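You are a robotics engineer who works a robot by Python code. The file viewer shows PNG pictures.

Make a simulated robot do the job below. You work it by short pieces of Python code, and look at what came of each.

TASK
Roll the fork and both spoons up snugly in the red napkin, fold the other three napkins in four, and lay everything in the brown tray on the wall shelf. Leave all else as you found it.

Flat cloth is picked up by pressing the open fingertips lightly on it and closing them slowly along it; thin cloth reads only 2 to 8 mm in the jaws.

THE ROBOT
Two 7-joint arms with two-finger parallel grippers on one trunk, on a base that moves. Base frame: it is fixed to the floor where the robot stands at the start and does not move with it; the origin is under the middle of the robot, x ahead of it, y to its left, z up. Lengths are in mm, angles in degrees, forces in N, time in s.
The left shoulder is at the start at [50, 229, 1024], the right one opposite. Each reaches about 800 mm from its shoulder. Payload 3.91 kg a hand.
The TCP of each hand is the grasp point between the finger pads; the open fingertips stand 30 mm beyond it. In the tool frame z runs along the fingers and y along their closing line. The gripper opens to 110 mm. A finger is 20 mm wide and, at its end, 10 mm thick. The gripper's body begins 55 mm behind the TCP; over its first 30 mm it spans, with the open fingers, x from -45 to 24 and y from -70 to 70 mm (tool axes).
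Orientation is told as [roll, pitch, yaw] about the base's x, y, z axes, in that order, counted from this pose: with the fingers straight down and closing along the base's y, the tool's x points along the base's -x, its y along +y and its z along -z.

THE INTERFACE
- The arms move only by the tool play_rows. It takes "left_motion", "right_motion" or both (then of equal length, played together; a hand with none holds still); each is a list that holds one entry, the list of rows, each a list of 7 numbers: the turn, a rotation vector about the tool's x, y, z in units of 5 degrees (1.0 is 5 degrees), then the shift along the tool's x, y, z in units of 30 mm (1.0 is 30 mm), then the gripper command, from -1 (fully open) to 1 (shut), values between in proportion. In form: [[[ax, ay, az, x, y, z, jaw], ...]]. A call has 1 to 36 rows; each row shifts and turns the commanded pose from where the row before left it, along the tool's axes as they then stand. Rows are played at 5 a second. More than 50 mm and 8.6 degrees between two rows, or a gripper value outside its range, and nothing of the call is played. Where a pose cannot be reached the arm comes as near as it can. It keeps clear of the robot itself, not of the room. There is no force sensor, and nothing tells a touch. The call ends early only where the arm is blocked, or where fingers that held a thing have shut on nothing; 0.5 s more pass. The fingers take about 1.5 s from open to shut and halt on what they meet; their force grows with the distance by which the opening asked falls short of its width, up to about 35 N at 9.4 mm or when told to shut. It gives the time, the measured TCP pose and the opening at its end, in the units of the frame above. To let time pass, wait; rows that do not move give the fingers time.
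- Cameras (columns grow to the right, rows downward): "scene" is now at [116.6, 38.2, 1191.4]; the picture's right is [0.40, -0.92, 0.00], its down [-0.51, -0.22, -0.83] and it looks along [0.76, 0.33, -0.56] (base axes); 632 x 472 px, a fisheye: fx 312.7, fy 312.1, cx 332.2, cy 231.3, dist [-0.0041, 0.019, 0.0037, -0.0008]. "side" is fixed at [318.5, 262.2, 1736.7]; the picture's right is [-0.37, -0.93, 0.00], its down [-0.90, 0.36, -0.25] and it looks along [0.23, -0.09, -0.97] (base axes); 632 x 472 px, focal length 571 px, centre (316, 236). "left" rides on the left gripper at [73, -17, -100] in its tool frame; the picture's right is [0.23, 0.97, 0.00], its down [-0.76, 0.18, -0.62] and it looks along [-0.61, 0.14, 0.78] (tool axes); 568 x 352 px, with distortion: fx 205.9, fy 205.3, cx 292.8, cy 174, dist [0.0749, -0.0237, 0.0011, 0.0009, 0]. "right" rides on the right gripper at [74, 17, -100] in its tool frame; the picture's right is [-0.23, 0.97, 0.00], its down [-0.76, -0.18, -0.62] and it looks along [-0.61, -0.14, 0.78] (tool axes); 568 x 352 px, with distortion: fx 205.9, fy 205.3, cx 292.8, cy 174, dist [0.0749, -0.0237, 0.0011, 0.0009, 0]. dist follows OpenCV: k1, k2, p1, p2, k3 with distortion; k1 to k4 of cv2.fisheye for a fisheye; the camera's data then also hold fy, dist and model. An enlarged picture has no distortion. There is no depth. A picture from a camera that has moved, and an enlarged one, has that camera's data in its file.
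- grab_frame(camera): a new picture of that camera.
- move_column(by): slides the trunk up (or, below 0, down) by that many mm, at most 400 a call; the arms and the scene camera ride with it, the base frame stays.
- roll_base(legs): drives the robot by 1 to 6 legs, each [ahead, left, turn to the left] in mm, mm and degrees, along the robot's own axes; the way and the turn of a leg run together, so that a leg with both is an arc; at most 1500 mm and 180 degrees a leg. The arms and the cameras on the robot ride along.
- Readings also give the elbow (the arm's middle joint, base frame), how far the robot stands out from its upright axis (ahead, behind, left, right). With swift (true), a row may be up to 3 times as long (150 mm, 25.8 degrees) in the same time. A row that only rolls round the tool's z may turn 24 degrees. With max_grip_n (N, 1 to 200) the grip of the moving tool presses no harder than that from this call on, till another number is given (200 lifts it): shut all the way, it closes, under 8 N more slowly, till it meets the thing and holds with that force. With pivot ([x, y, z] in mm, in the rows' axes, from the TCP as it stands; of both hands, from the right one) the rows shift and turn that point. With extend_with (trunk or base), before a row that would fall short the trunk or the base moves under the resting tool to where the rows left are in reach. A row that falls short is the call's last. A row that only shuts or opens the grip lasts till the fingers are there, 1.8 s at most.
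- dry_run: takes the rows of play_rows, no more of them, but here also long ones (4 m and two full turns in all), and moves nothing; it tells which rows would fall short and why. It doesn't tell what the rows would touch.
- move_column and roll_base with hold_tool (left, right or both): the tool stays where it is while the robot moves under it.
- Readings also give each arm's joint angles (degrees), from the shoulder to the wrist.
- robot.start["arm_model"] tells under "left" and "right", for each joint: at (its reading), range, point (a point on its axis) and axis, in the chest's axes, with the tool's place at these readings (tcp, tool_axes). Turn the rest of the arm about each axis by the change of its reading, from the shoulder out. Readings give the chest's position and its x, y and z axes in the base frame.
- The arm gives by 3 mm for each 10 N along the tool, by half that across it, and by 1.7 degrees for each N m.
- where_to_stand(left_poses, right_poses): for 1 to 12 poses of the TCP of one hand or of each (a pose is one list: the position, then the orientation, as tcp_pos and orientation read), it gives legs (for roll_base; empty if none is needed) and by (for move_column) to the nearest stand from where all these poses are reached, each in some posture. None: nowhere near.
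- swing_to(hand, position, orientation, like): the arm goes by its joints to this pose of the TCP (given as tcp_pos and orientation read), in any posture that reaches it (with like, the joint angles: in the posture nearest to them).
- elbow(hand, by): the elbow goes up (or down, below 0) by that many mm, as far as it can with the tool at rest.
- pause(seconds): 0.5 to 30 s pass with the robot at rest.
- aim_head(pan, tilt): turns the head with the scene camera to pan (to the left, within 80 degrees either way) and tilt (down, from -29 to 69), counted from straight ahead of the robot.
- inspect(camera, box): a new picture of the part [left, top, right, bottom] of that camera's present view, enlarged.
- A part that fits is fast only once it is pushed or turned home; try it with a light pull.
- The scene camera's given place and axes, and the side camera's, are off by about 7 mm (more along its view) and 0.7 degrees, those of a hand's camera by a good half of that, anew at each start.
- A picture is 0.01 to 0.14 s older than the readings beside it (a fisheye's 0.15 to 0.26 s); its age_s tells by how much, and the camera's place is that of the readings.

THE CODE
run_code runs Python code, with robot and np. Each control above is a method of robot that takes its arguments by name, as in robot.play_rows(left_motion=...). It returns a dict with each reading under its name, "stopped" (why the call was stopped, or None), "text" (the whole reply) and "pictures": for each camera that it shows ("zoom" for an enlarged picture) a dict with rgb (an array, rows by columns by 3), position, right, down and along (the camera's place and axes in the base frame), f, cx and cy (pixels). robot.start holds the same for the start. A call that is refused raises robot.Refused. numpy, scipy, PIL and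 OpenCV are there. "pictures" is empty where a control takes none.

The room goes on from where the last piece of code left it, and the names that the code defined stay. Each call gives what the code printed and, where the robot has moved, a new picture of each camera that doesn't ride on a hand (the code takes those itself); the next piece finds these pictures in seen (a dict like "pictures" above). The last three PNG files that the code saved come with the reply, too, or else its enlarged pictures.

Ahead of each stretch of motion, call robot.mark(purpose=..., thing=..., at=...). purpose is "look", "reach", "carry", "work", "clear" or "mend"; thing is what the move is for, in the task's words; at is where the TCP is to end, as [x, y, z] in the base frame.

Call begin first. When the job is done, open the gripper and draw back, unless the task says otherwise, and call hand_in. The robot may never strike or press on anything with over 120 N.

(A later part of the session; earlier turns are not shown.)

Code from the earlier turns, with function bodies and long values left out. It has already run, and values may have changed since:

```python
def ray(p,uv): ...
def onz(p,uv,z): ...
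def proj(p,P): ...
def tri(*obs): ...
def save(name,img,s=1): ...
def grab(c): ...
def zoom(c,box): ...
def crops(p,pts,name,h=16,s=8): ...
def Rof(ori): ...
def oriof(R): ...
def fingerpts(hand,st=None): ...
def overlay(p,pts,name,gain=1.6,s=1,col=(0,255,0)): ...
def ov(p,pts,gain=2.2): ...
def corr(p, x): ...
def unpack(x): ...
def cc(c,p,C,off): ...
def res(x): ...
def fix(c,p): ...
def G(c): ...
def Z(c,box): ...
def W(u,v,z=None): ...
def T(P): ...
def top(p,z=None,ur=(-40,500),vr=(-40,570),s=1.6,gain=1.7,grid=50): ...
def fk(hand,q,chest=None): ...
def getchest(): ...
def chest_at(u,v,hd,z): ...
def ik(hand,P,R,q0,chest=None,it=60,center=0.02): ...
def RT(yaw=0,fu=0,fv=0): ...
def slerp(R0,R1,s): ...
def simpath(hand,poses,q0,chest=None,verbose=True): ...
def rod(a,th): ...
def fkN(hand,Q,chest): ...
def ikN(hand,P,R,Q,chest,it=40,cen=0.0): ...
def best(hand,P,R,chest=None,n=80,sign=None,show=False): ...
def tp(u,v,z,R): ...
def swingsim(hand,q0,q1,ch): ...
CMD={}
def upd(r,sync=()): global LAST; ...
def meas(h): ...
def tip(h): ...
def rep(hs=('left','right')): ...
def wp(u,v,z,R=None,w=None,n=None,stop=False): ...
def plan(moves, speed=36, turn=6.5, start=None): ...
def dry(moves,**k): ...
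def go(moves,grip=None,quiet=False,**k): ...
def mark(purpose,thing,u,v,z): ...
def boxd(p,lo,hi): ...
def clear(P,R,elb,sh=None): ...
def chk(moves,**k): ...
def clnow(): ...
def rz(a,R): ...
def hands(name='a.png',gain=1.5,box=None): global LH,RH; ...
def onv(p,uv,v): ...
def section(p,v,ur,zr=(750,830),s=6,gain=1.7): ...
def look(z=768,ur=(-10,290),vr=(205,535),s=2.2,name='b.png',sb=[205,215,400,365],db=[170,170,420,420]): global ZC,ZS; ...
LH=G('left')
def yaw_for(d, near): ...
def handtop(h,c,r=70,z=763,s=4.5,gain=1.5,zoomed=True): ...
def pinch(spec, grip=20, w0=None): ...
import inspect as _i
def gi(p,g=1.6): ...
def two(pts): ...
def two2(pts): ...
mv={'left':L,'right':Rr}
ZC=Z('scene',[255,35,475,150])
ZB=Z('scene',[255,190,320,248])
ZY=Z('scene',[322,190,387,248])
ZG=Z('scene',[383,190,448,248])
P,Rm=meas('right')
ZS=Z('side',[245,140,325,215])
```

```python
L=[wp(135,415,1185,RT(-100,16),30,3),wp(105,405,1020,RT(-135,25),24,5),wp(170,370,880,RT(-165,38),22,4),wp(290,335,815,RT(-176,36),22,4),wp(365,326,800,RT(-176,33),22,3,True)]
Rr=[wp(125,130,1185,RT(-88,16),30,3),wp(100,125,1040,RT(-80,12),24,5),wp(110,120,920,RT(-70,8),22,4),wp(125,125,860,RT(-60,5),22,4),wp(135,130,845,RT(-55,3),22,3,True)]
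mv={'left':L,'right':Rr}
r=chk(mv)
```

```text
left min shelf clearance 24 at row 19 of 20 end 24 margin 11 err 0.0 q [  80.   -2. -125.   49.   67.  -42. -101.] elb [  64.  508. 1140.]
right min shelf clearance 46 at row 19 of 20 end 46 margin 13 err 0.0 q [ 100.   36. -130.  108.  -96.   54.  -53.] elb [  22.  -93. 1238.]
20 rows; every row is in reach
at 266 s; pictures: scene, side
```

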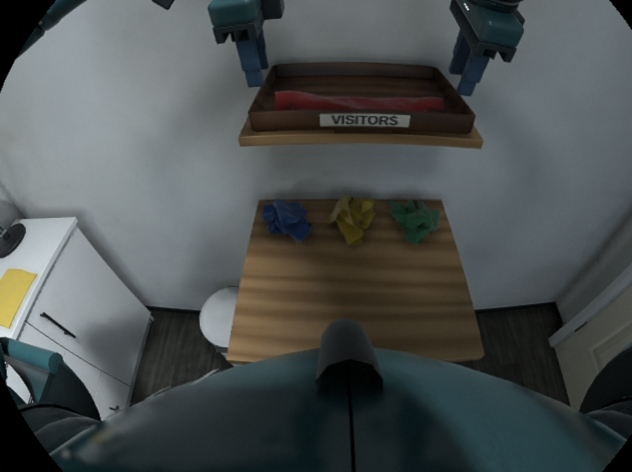

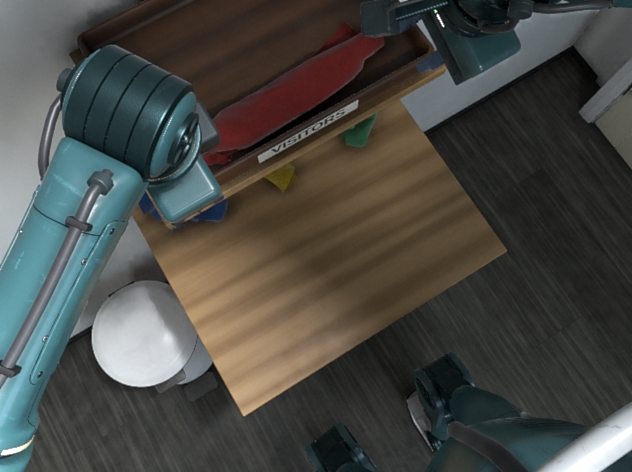

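```python
mark('reach','yellow napkin',335,330,808)
L=[wp(135,415,1185,RT(-100,16),30,3),wp(105,405,1020,RT(-135,25),24,5),wp(170,370,880,RT(-165,38),22,4),wp(270,340,820,RT(-176,36),22,4),wp(335,330,808,RT(-176,34),22,3,True)]
mv={'left':L,'right':Rr}
go(mv)
print(clnow())
hands('h.png')
a=handtop('left',(370,315),r=60,z=763,s=6)
save('a.png',a)
```

```text
left tip [334.9 330.  809.5] meas-cmd [-0.2 -0.1  1.4] dR 0.3 w 23.5 q [  82.    4. -122.   64.   56.  -47.  -90.] elb [  66.  538. 1152.]
right tip [134.4 130.2 845.2] meas-cmd [-0.6  0.1  0.2] dR 0.2 w 22.6 q [  96.   39. -124.  108.  -99.   58.  -53.] elb [  16. -105. 1220.]
t 270.3 stopped None chest [-288.7  303.  1206.5]
{'left': 31, 'right': 47}
at 270 s; pictures: scene, side, h.png, a.png
```

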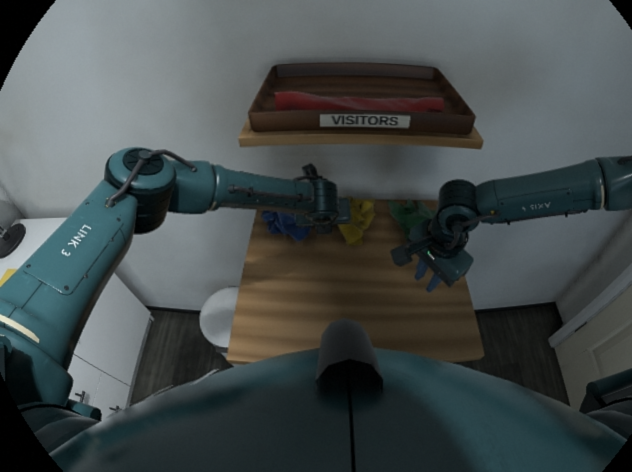

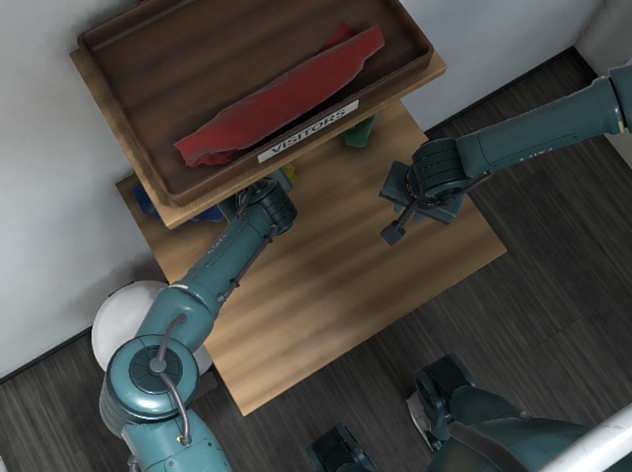

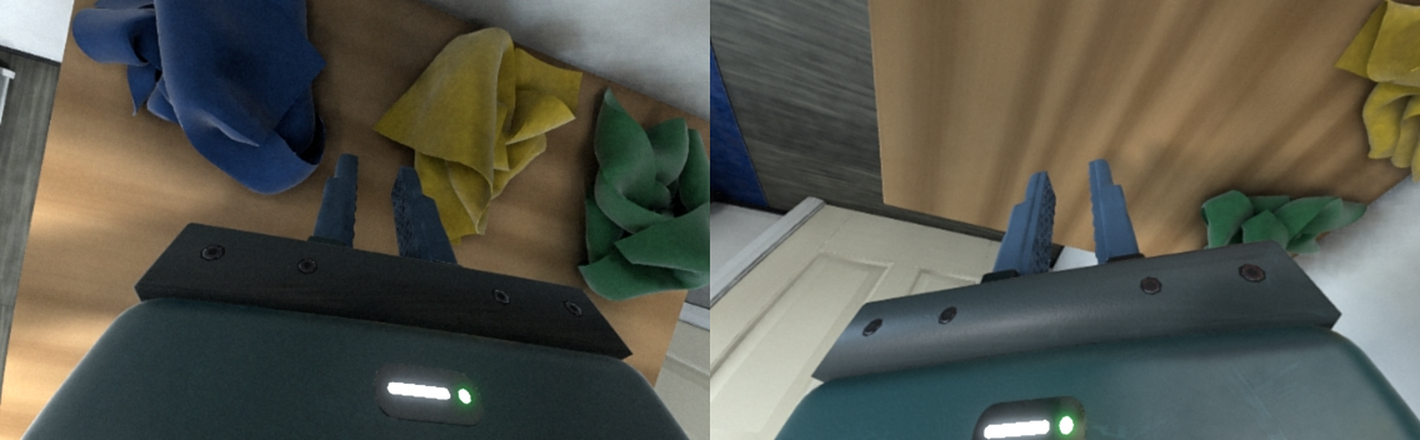

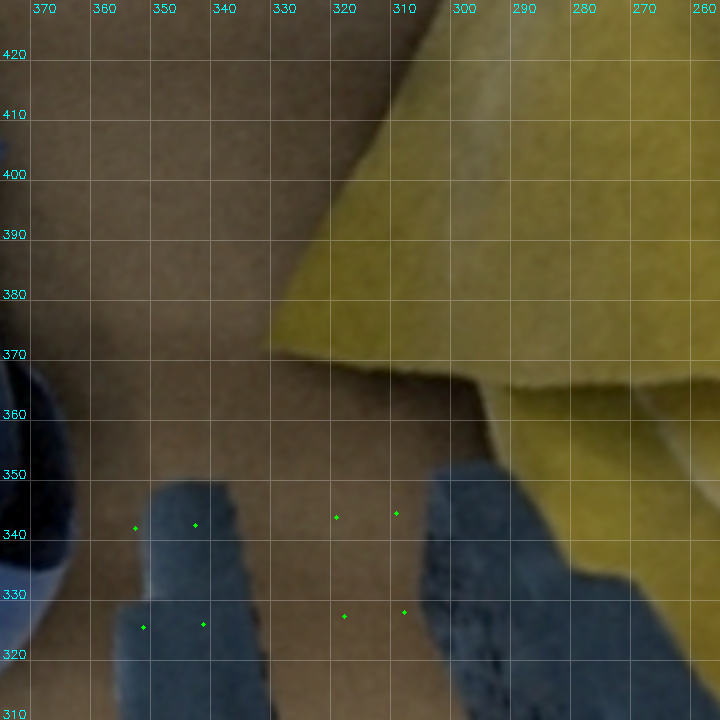

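```python
from scipy.spatial.transform import Rotation as Rot
def RY(yaw,th): return RT(yaw)@Rot.from_euler('y',th,degrees=True).as_matrix()
R1=RY(-171,26)
print(np.round(R1-RT(-171,25.7,4),2))
zc=760.3+10*np.sin(np.radians(26))
L=[wp(372,323,796,RY(-173,30),20,2),wp(383,322,778,R1,20,2),wp(384,322,zc,R1,20,2,True)]
r=chk({'left':L})
```

```text
[[ 0. -0.  0.]
 [-0. -0. -0.]
 [ 0. -0.  0.]]
left min shelf clearance 25 at row 0 of 6 end 57 margin 1 err 80.8 q [  63.  -22. -109.    3.   83.  -44. -142.] elb [   8.  399. 1074.]
6 rows; left hand would fall short: row 4, 5 (row 4: the arm is stretched; short by 5.0 mm and 1.0 degrees; the last pose is in reach with the trunk moved by -50.0 mm; with extend_with the robot looks for a place from which the rows are in reach)
at 270 s; pictures: scene, side
```

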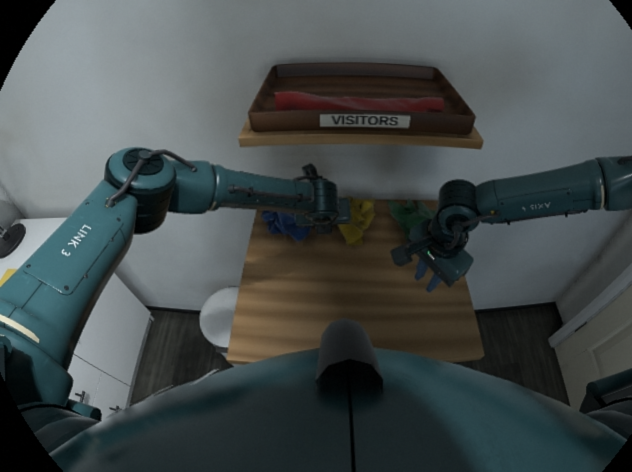

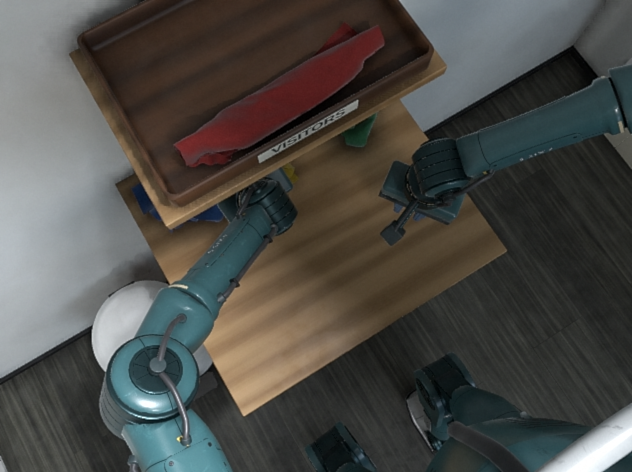

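```python
for yaw,th in [(-176,33),(-176,36),(-180,35)]:
    R1=RY(yaw,th); zc=760.3+10*np.sin(np.radians(th))
    L=[wp(372,323,796,R1,20,2),wp(383,322,779,R1,20,2),wp(384,322,zc,R1,20,2,True)]
    r=chk({'left':L})
```

```text
left min shelf clearance 28 at row 0 of 6 end 59 margin 12 err 0.0 q [  68.  -11. -116.   23.   69.  -40. -119.] elb [  36.  454. 1087.]
6 rows; every row is in reach
left min shelf clearance 32 at row 0 of 6 end 63 margin 14 err 0.0 q [  69.   -9. -118.   29.   62.  -40. -110.] elb [  40.  466. 1089.]
6 rows; every row is in reach
left min shelf clearance 30 at row 0 of 6 end 59 margin 15 err 0.0 q [  70.   -8. -118.   30.   65.  -38. -115.] elb [  43.  475. 1092.]
6 rows; every row is in reach
at 270 s; pictures: scene, side
```

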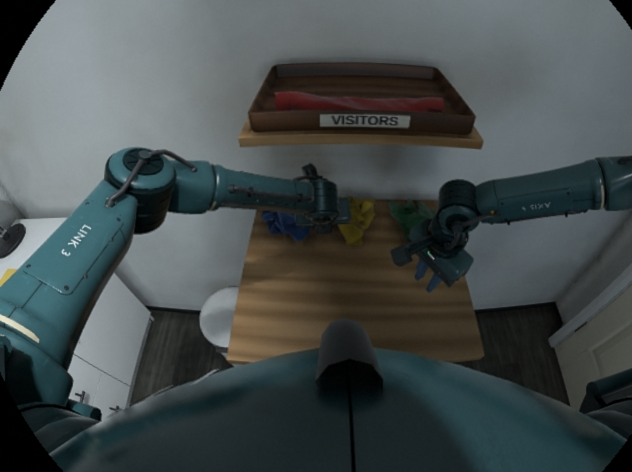

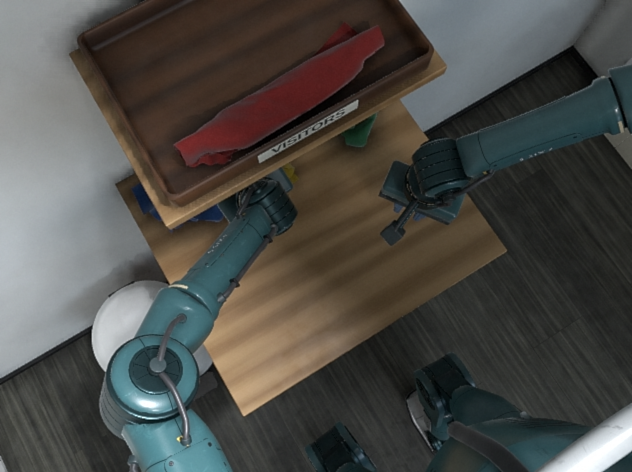

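```python
mark('reach','yellow napkin',384,322,765)
R1=RY(-178,35)
L=[wp(372,323,798,R1,20,2),wp(383,322,780,R1,20,2),wp(384.5,322,764.5,R1,20,3,True)]
go({'left':L})
save('a.png',np.hstack([gi(Z('left',[230,70,390,190]),2.2),gi(Z('right',[440,0,568,140]),2.0)]),1.3)
save('b.png',handtop('left',(375,320),r=45,z=763,s=7))
```

```text
left tip [385.  322.3 769.8] meas-cmd [0.5 0.3 5.2] dR 0.1 w 20.3 q [  70.   -9. -118.   29.   65.  -39. -114.] elb [  43.  469. 1093.]
t 272.0 stopped None chest [-289.8  303.1 1206.9]
at 272 s; pictures: scene, side, a.png, b.png
```

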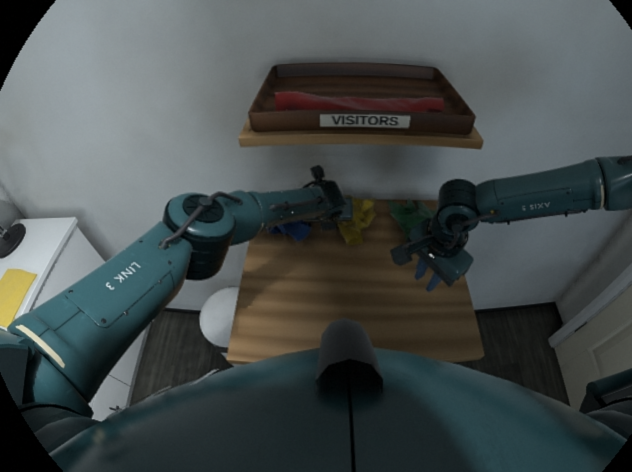

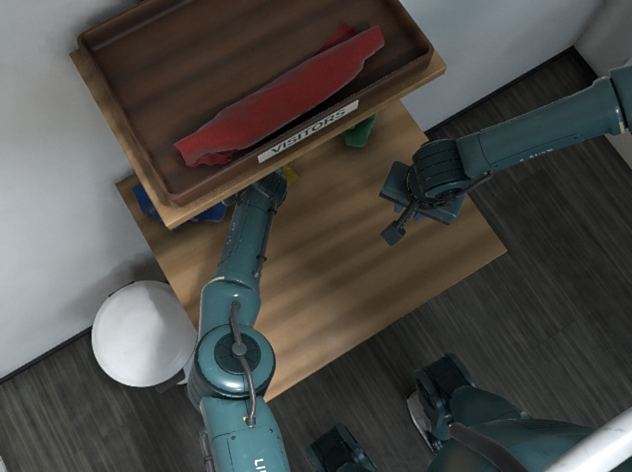

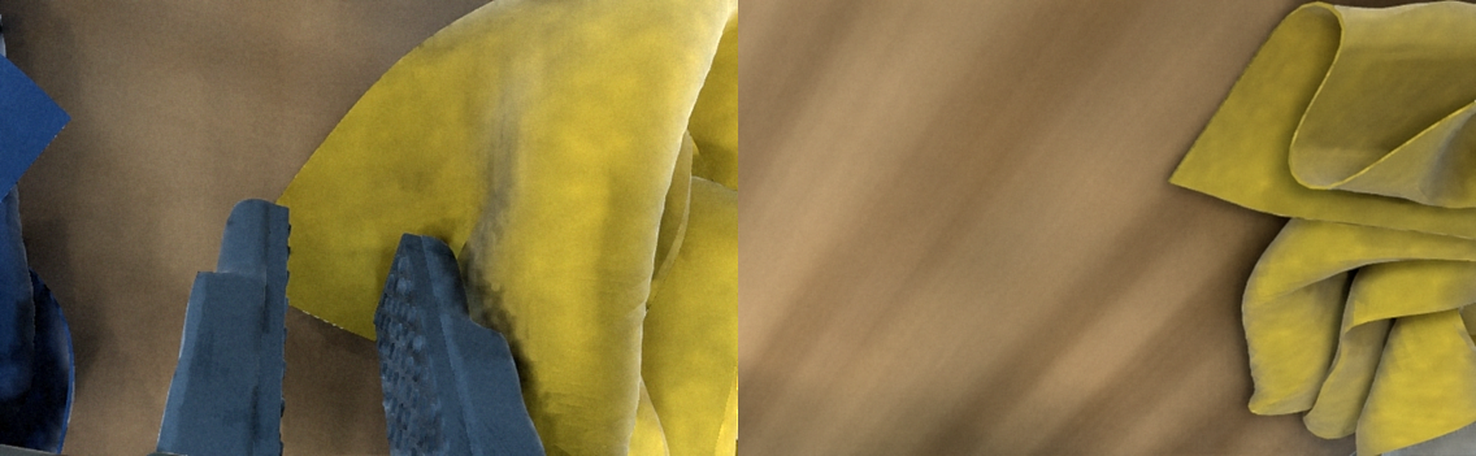

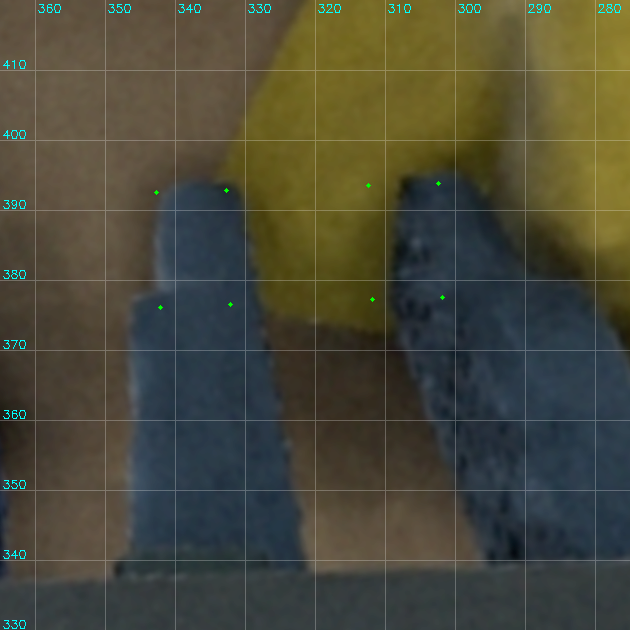

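```python
L=[wp(385,322.5,765.5,R1,12,2),wp(385,323.5,765.8,R1,0,3,True)]
go({'left':L},grip=22)
save('a.png',gi(Z('left',[230,70,390,190]),2.2),1.5)
```

```text
left tip [385.7 323.4 769.6] meas-cmd [ 0.6 -0.2  3.7] dR 0.2 w 0.0 q [  70.   -9. -118.   29.   65.  -39. -114.] elb [  43.  469. 1093.]
t 274.2 stopped None chest [-289.3  303.  1206.7]
at 274 s; pictures: scene, side, a.png
```

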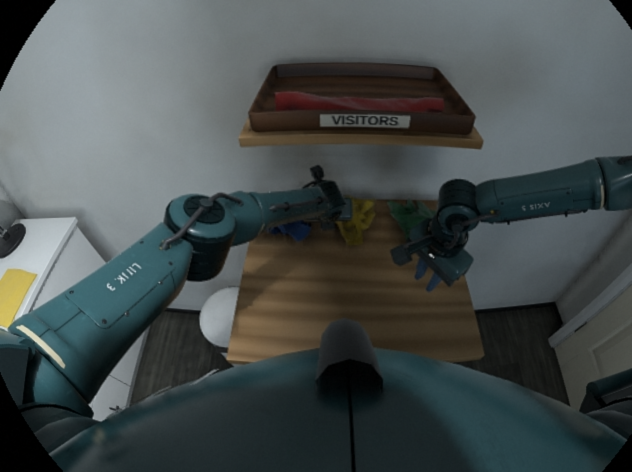

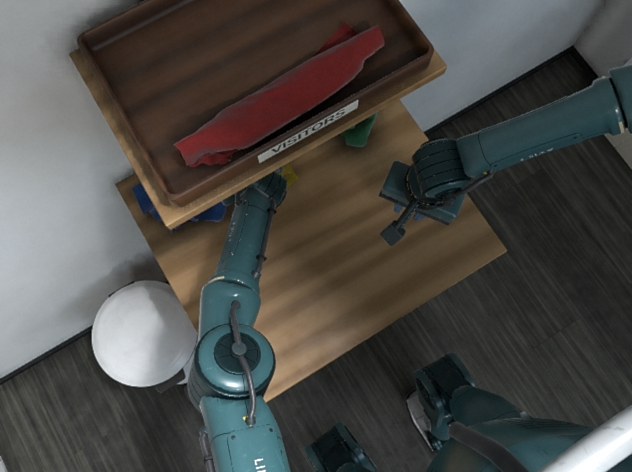

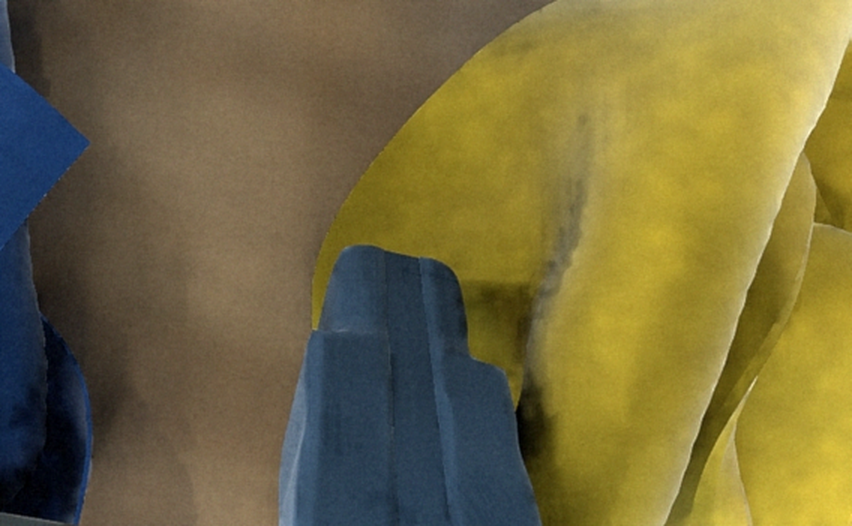

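```python
mark('mend','yellow napkin',388,323,778)
L=[wp(385,323.5,774,R1,0,1),wp(389,323,779,R1,21,3,True)]
go({'left':L})
save('a.png',gi(Z('left',[230,70,390,190]),2.2),1.5)
save('b.png',handtop('left',(380,320),r=45,z=763,s=7))
```

```text
left tip [389.  323.6 780.1] meas-cmd [0.  0.5 1.1] dR 0.1 w 21.2 q [  71.   -8. -118.   31.   65.  -40. -114.] elb [  47.  473. 1100.]
t 275.3 stopped None chest [-288.5  303.2 1206.5]
at 275 s; pictures: scene, side, a.png, b.png
```

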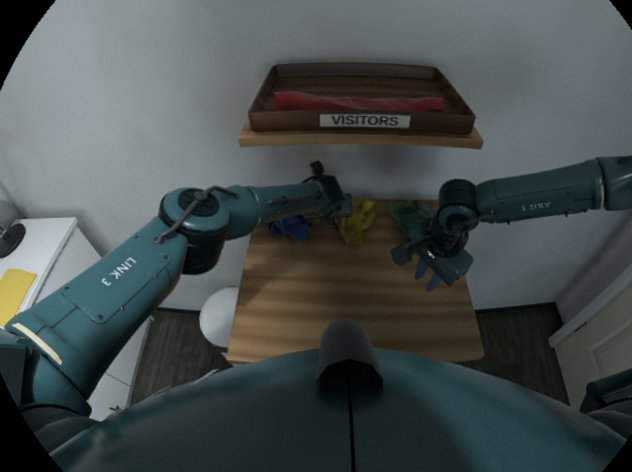

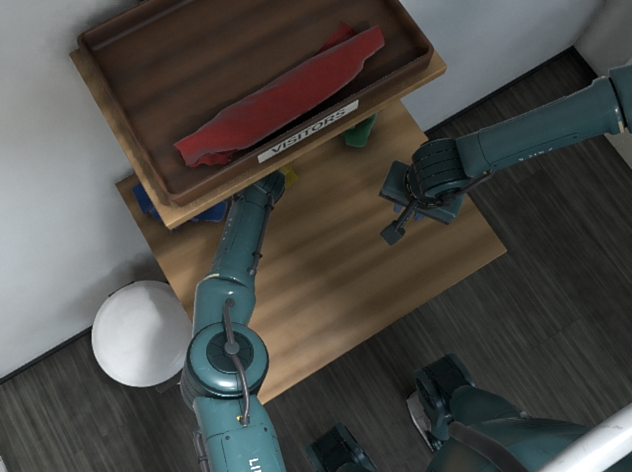

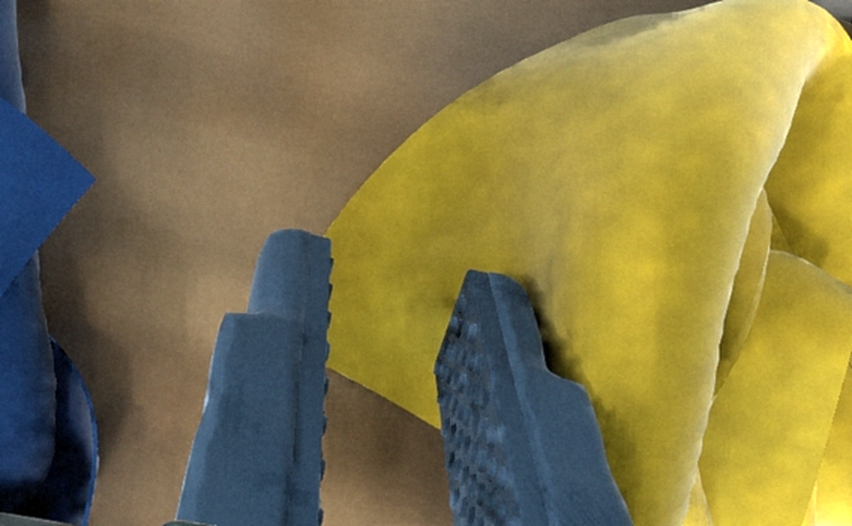

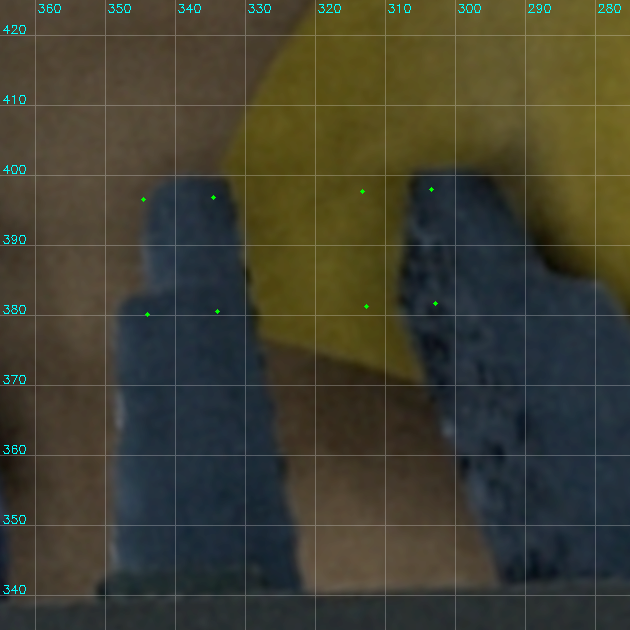

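```python
mark('mend','yellow napkin',395,319,766)
L=[wp(395,318.5,775,R1,24,1),wp(395,318.5,765.3,R1,24,2,True),wp(395.3,319.5,765.5,R1,13,3),wp(395.3,321,765.6,R1,0,3,True)]
r=chk({'left':L})
if 'every row is in reach' in r['text']:
    go({'left':L},grip=22)
    save('a.png',gi(Z('left',[230,70,390,190]),2.2),1.5)
```

```text
left min shelf clearance 56 at row 0 of 9 end 67 margin 6 err 0.3 q [  65.  -15. -112.   12.   69.  -37. -128.] elb [  25.  434. 1077.]
9 rows; every row is in reach
left tip [396.6 320.6 769.7] meas-cmd [ 1.2 -0.4  4. ] dR 0.3 w 1.7 q [  67.  -14. -115.   15.   71.  -37. -126.] elb [  29.  439. 1080.]
t 279.9 stopped None chest [-289.5  303.  1205. ]
at 280 s; pictures: scene, side, a.png
```

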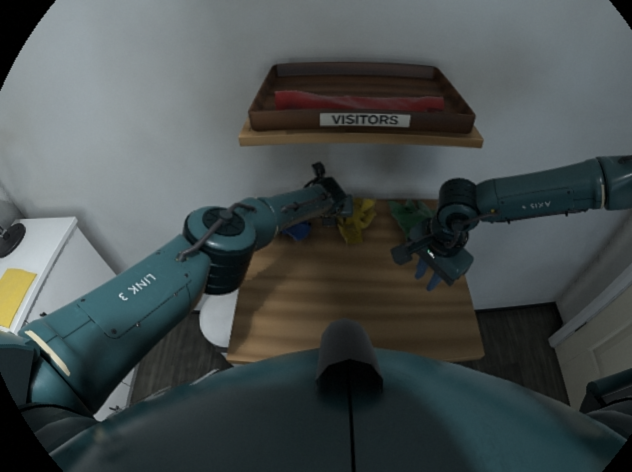

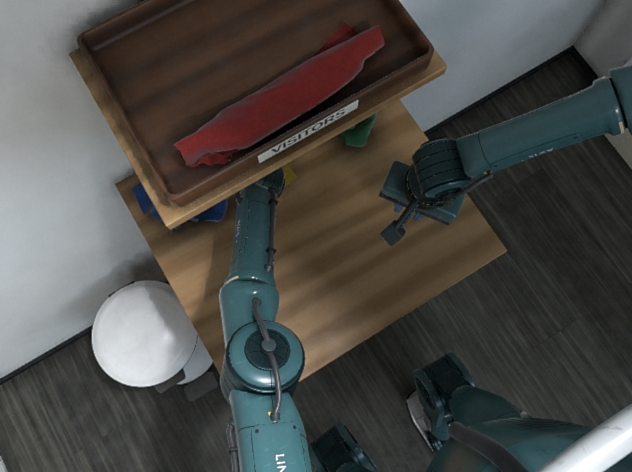

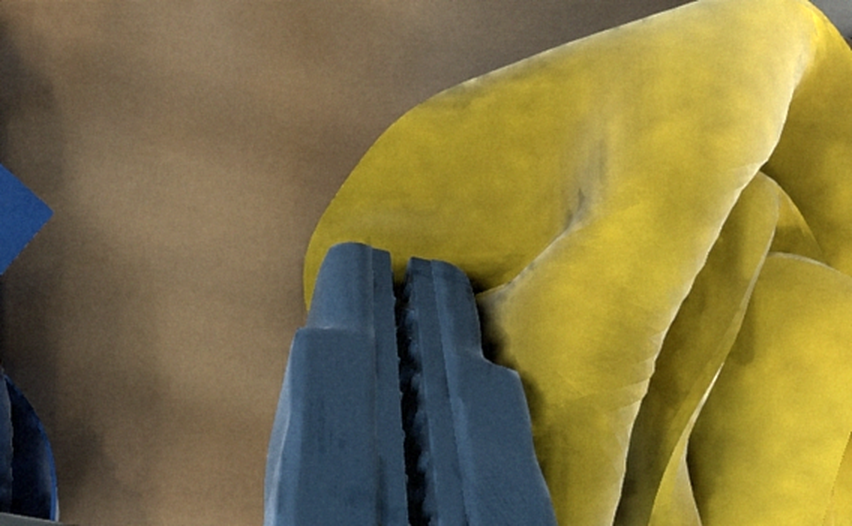

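```python
mark('work','yellow napkin',115,450,815)
L=[wp(385,324,790,RY(-178,36),None,2),wp(300,335,812,RY(-172,32),None,3),wp(205,390,818,RT(-145,20,-4),None,4),wp(115,450,815,RT(-120,6,-8),None,4,True)]
r=chk({'left':L})
if 'every row is in reach' in r['text']:
    go({'left':L},grip=25)
    look(ur=(60,460),vr=(150,530),s=1.85,sb=[150,120,400,370],db=[230,180,420,340])
    hands('h.png')
```

```text
left min shelf clearance 32 at row 2 of 15 end 92 margin 14 err 0.0 q [  80.   44. -111.  111.   68.  -57.  -47.] elb [ -10.  735. 1156.]
15 rows; every row is in reach
left tip [114.3 449.7 817. ] meas-cmd [-0.7 -0.3  2. ] dR 0.2 w 1.7 q [  85.   42. -117.  112.   70.  -54.  -45.] elb [  -2.  730. 1174.]
t 283.3 stopped None chest [-288.7  303.2 1205.2]
at 283 s; pictures: scene, side, b.png, h.png
```

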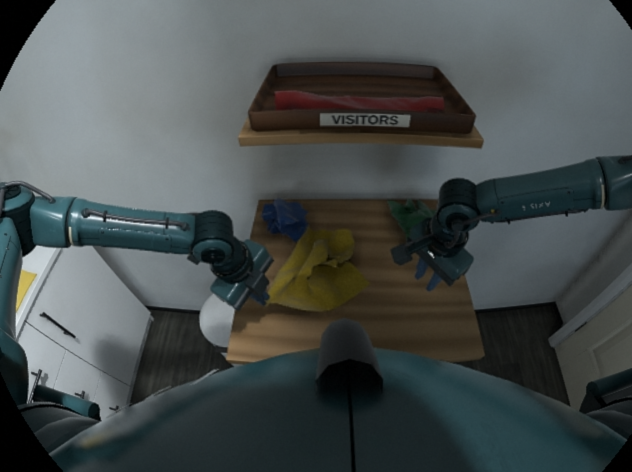

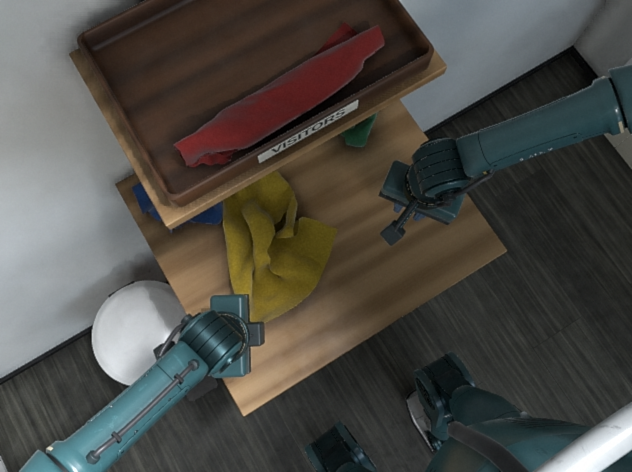

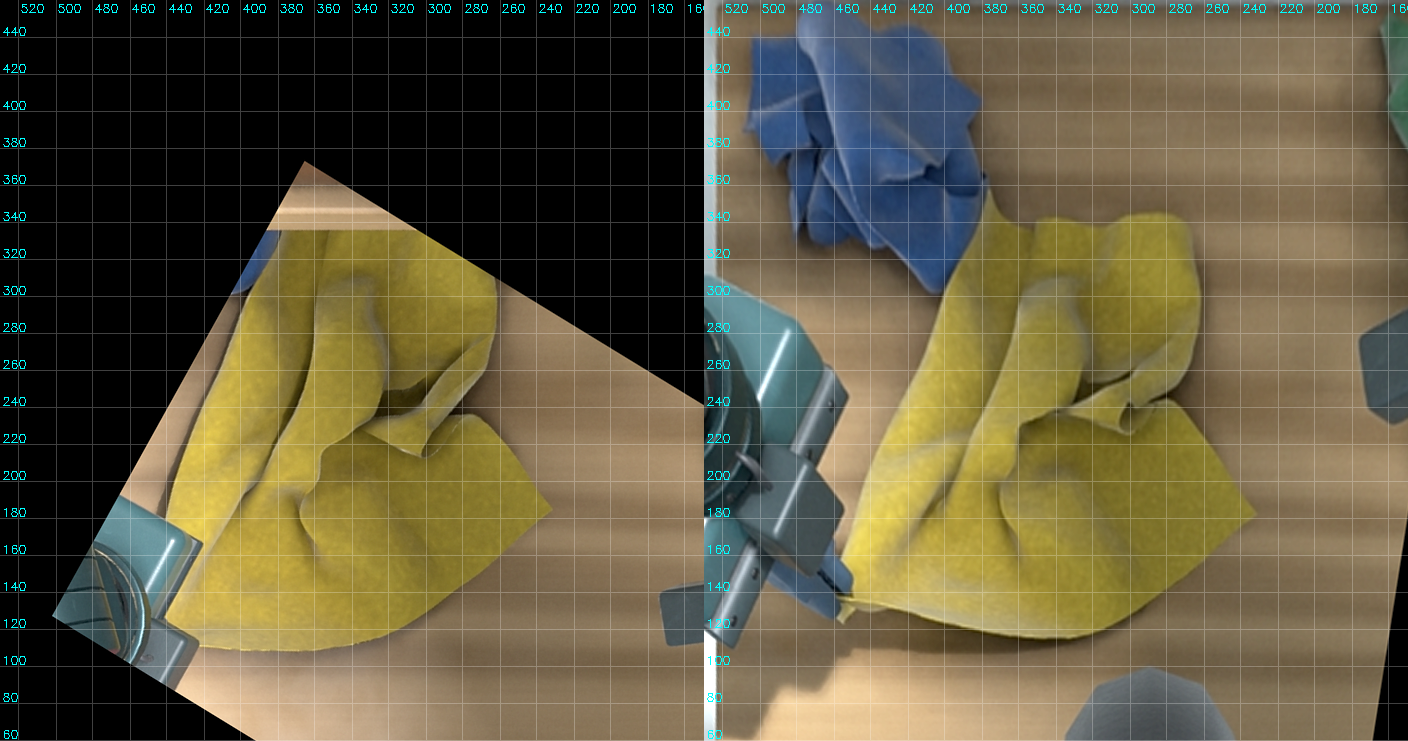

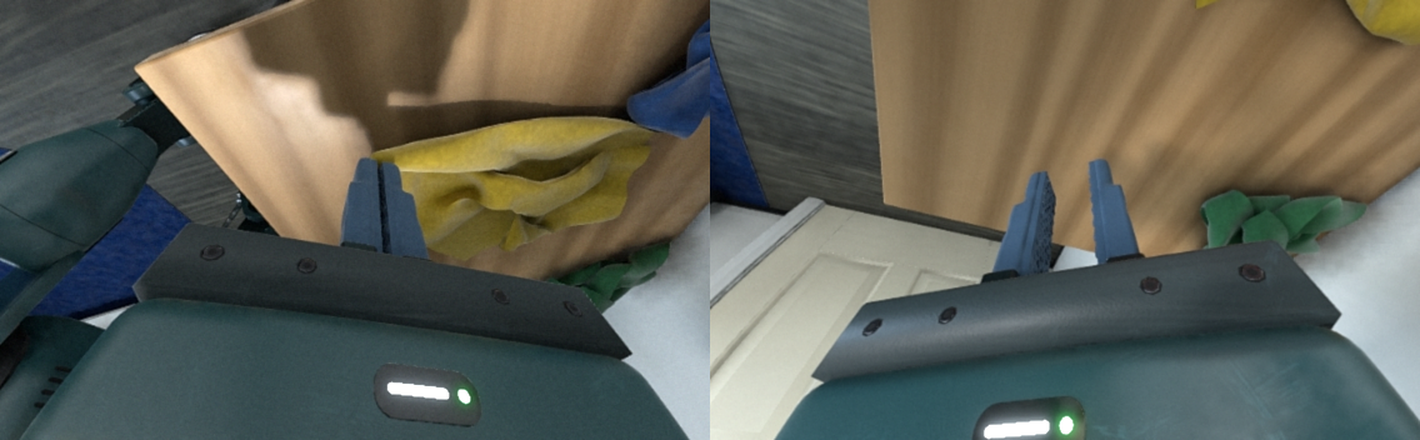

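```python
mark('reach','yellow napkin',186,248,776)
Rr=[wp(165,205,815,RT(-28,1),23,4),wp(186,248,776,RT(-8,0),23,4,True)]
r=chk({'right':Rr})
if 'every row is in reach' in r['text']:
    go({'right':Rr})
    save('a.png',handtop('right',(185,248),r=45,z=763,s=7))
```

```text
right min shelf clearance 34 at row 2 of 8 end 42 margin 24 err 0.0 q [  82.   13. -118.   77.  -91.   59. -106.] elb [  64.   22. 1152.]
8 rows; every row is in reach
right tip [184.5 248.7 775.9] meas-cmd [-1.4  0.8 -0.1] dR 0.3 w 22.6 q [  82.   13. -119.   77.  -90.   58. -106.] elb [  65.   24. 1154.]
t 285.4 stopped None chest [-288.6  303.2 1205.2]
at 285 s; pictures: scene, side, a.png
```

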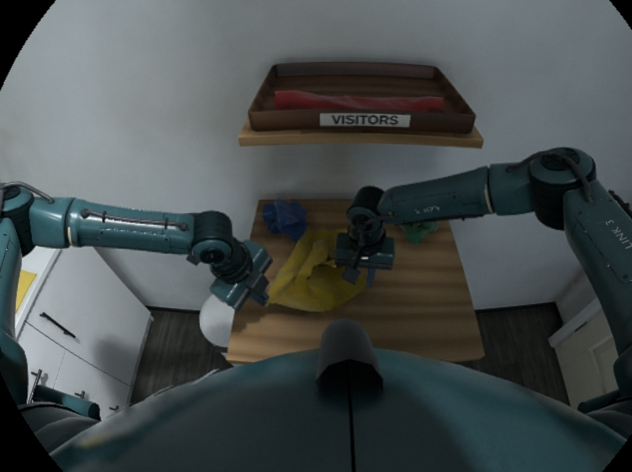

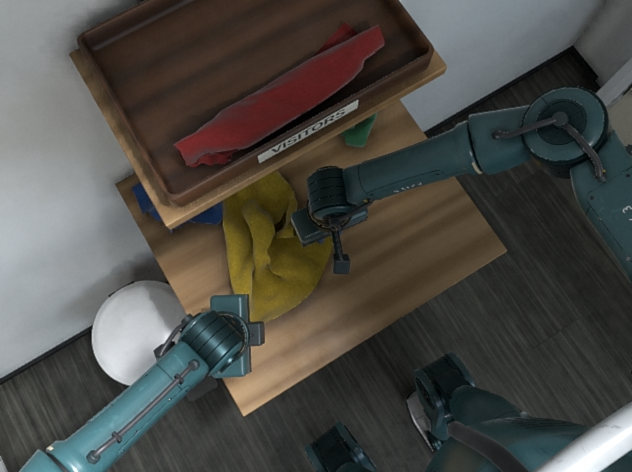

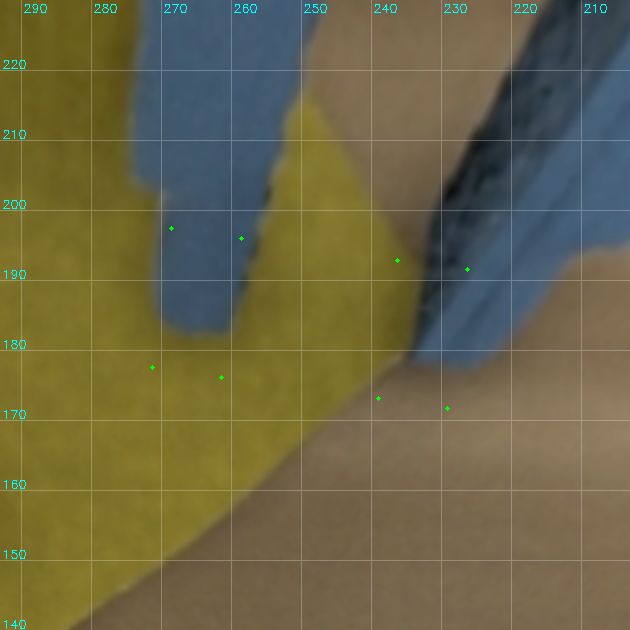

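```python
mark('reach','yellow napkin',187,248,762)
R2=RT(-8,0)
go({'right':[wp(187.5,247.3,761.6,R2,23,3,True),wp(187.5,247.8,761.6,R2,12,2),wp(187.5,248.3,761.6,R2,0,3,True)]},grip=22)
```

```text
right tip [186.7 249.1 763.6] meas-cmd [-0.8  0.6  2. ] dR 0.5 w 2.0 q [  81.   12. -120.   75.  -91.   57. -107.] elb [  63.   27. 1146.]
t 288.7 stopped None chest [-288.9  303.3 1205.2]
at 289 s; pictures: scene, side
```

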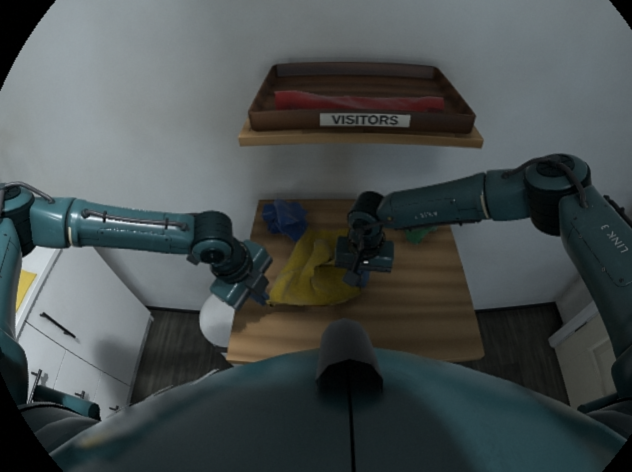

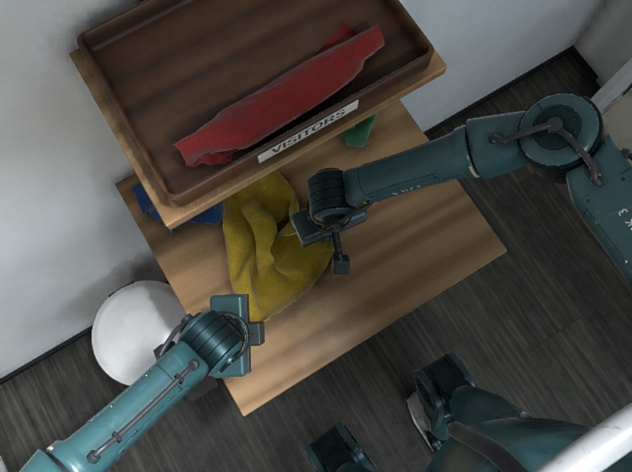

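```python
mark('work','yellow napkin',60,412,1065)
L=[wp(105,445,840,RT(-112,5,-8),None,3),wp(80,425,930,RT(-98,3,-8),None,4),wp(60,412,1065,RT(-90,0,-8),None,6,True)]
Rr=[wp(150,236,815,RT(-30,4,4),None,3),wp(88,205,925,RT(-62,3,14),None,4),wp(58,189,1065,RT(-92,0,20),None,6,True)]
mv={'left':L,'right':Rr}
r=chk(mv)
if 'every row is in reach' in r['text']:
    go(mv,grip=25)
    hands('h.png')
    ZC=Z('scene',[215,110,475,370])
    save('a.png',gi(ZC,1.7),1.7)
```

```text
left min shelf clearance 68 at row 9 of 14 end 82 margin 19 err 0.0 q [109.  44. -95. 124. 107. -82. -11.] elb [ -15.  734. 1281.]
right min shelf clearance 48 at row 0 of 14 end 83 margin 16 err 0.0 q [ 112.   54. -101.  127.  -69.   69.  -17.] elb [ -54. -165. 1277.]
14 rows; every row is in reach
left tip [  60.2  411.7 1066.6] meas-cmd [ 0.2 -0.4  1.6] dR 0.3 w 1.7 q [110.  44. -96. 124. 108. -81. -11.] elb [ -15.  732. 1285.]
right tip [  57.8  188.7 1066.2] meas-cmd [-0.  -0.3  1.2] dR 0.4 w 2.0 q [ 116.   54. -104.  127.  -67.   68.  -18.] elb [ -56. -164. 1287.]
t 292.0 stopped None chest [-288.6  303.4 1204.8]
at 293 s; pictures: scene, side, h.png, a.png
```

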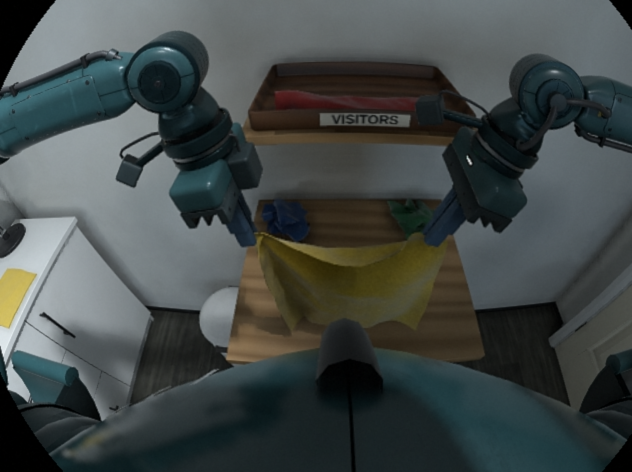

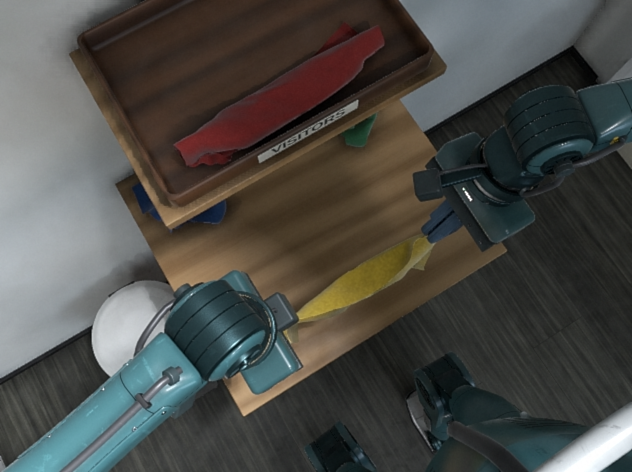

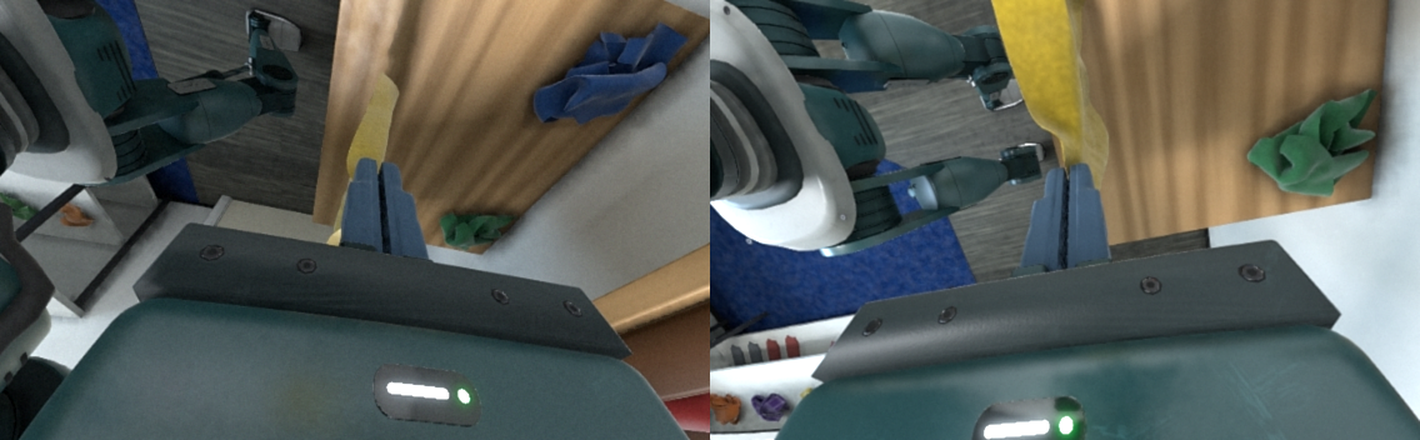

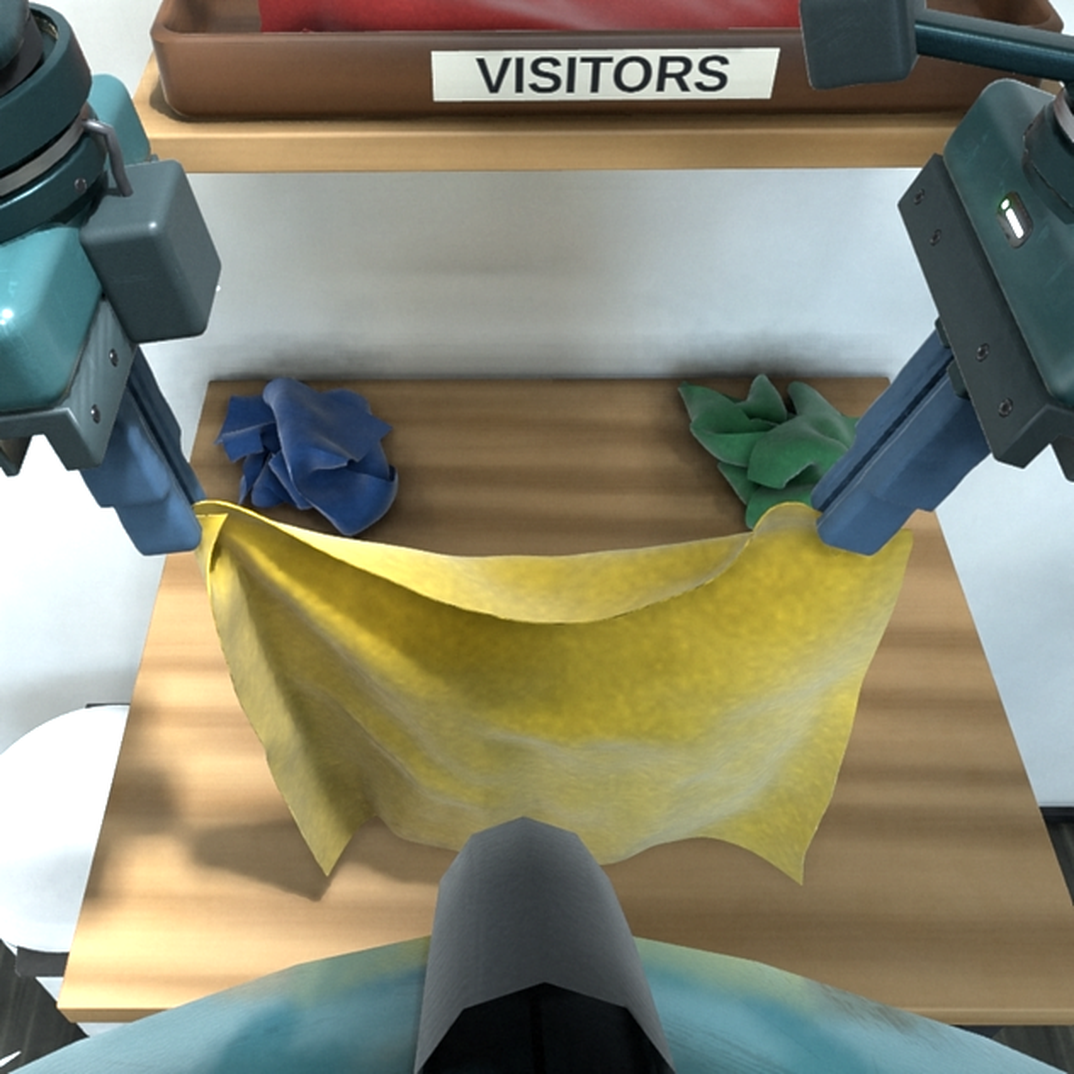

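```python
ZS=Z('side',[280,215,450,345])
save('b.png',gi(ZS,1.6),1.7)
save('c.png',gi(LH,1.6),2)
def ray_u(p,uv,u):
    a=T(onz(p,uv,700)[0]); c=T(p['position']); d=a-c
    return c+d*(u-c[0])/d[0]
for nm,px in dict(BL=(328,875),BR=(802,884),TL=(197,505),TR=(912,531),mid=(520,556),midedge=(550,622),botmid=(610,864)).items():
    print(nm,[np.round(ray_u(ZC,(px[0]/1.7,px[1]/1.7),u)) for u in (40,58,75)])
```

```text
BL [array([ 40., 385., 829.]), array([ 58., 392., 787.]), array([ 75., 398., 746.])]
BR [array([ 40., 157., 819.]), array([ 58., 144., 776.]), array([ 75., 133., 734.])]
TL [array([  40.,  395., 1100.]), array([  58.,  402., 1079.]), array([  75.,  409., 1060.])]
TR [array([  40.,  178., 1087.]), array([  58.,  167., 1065.]), array([  75.,  157., 1044.])]
mid [array([  40.,  298., 1075.]), array([  58.,  297., 1052.]), array([  75.,  296., 1031.])]
midedge [array([  40.,  287., 1039.]), array([  58.,  285., 1013.]), array([ 75., 284., 989.])]
botmid [array([ 40., 251., 842.]), array([ 58., 247., 801.]), array([ 75., 242., 761.])]
at 293 s; pictures: b.png, c.png
```

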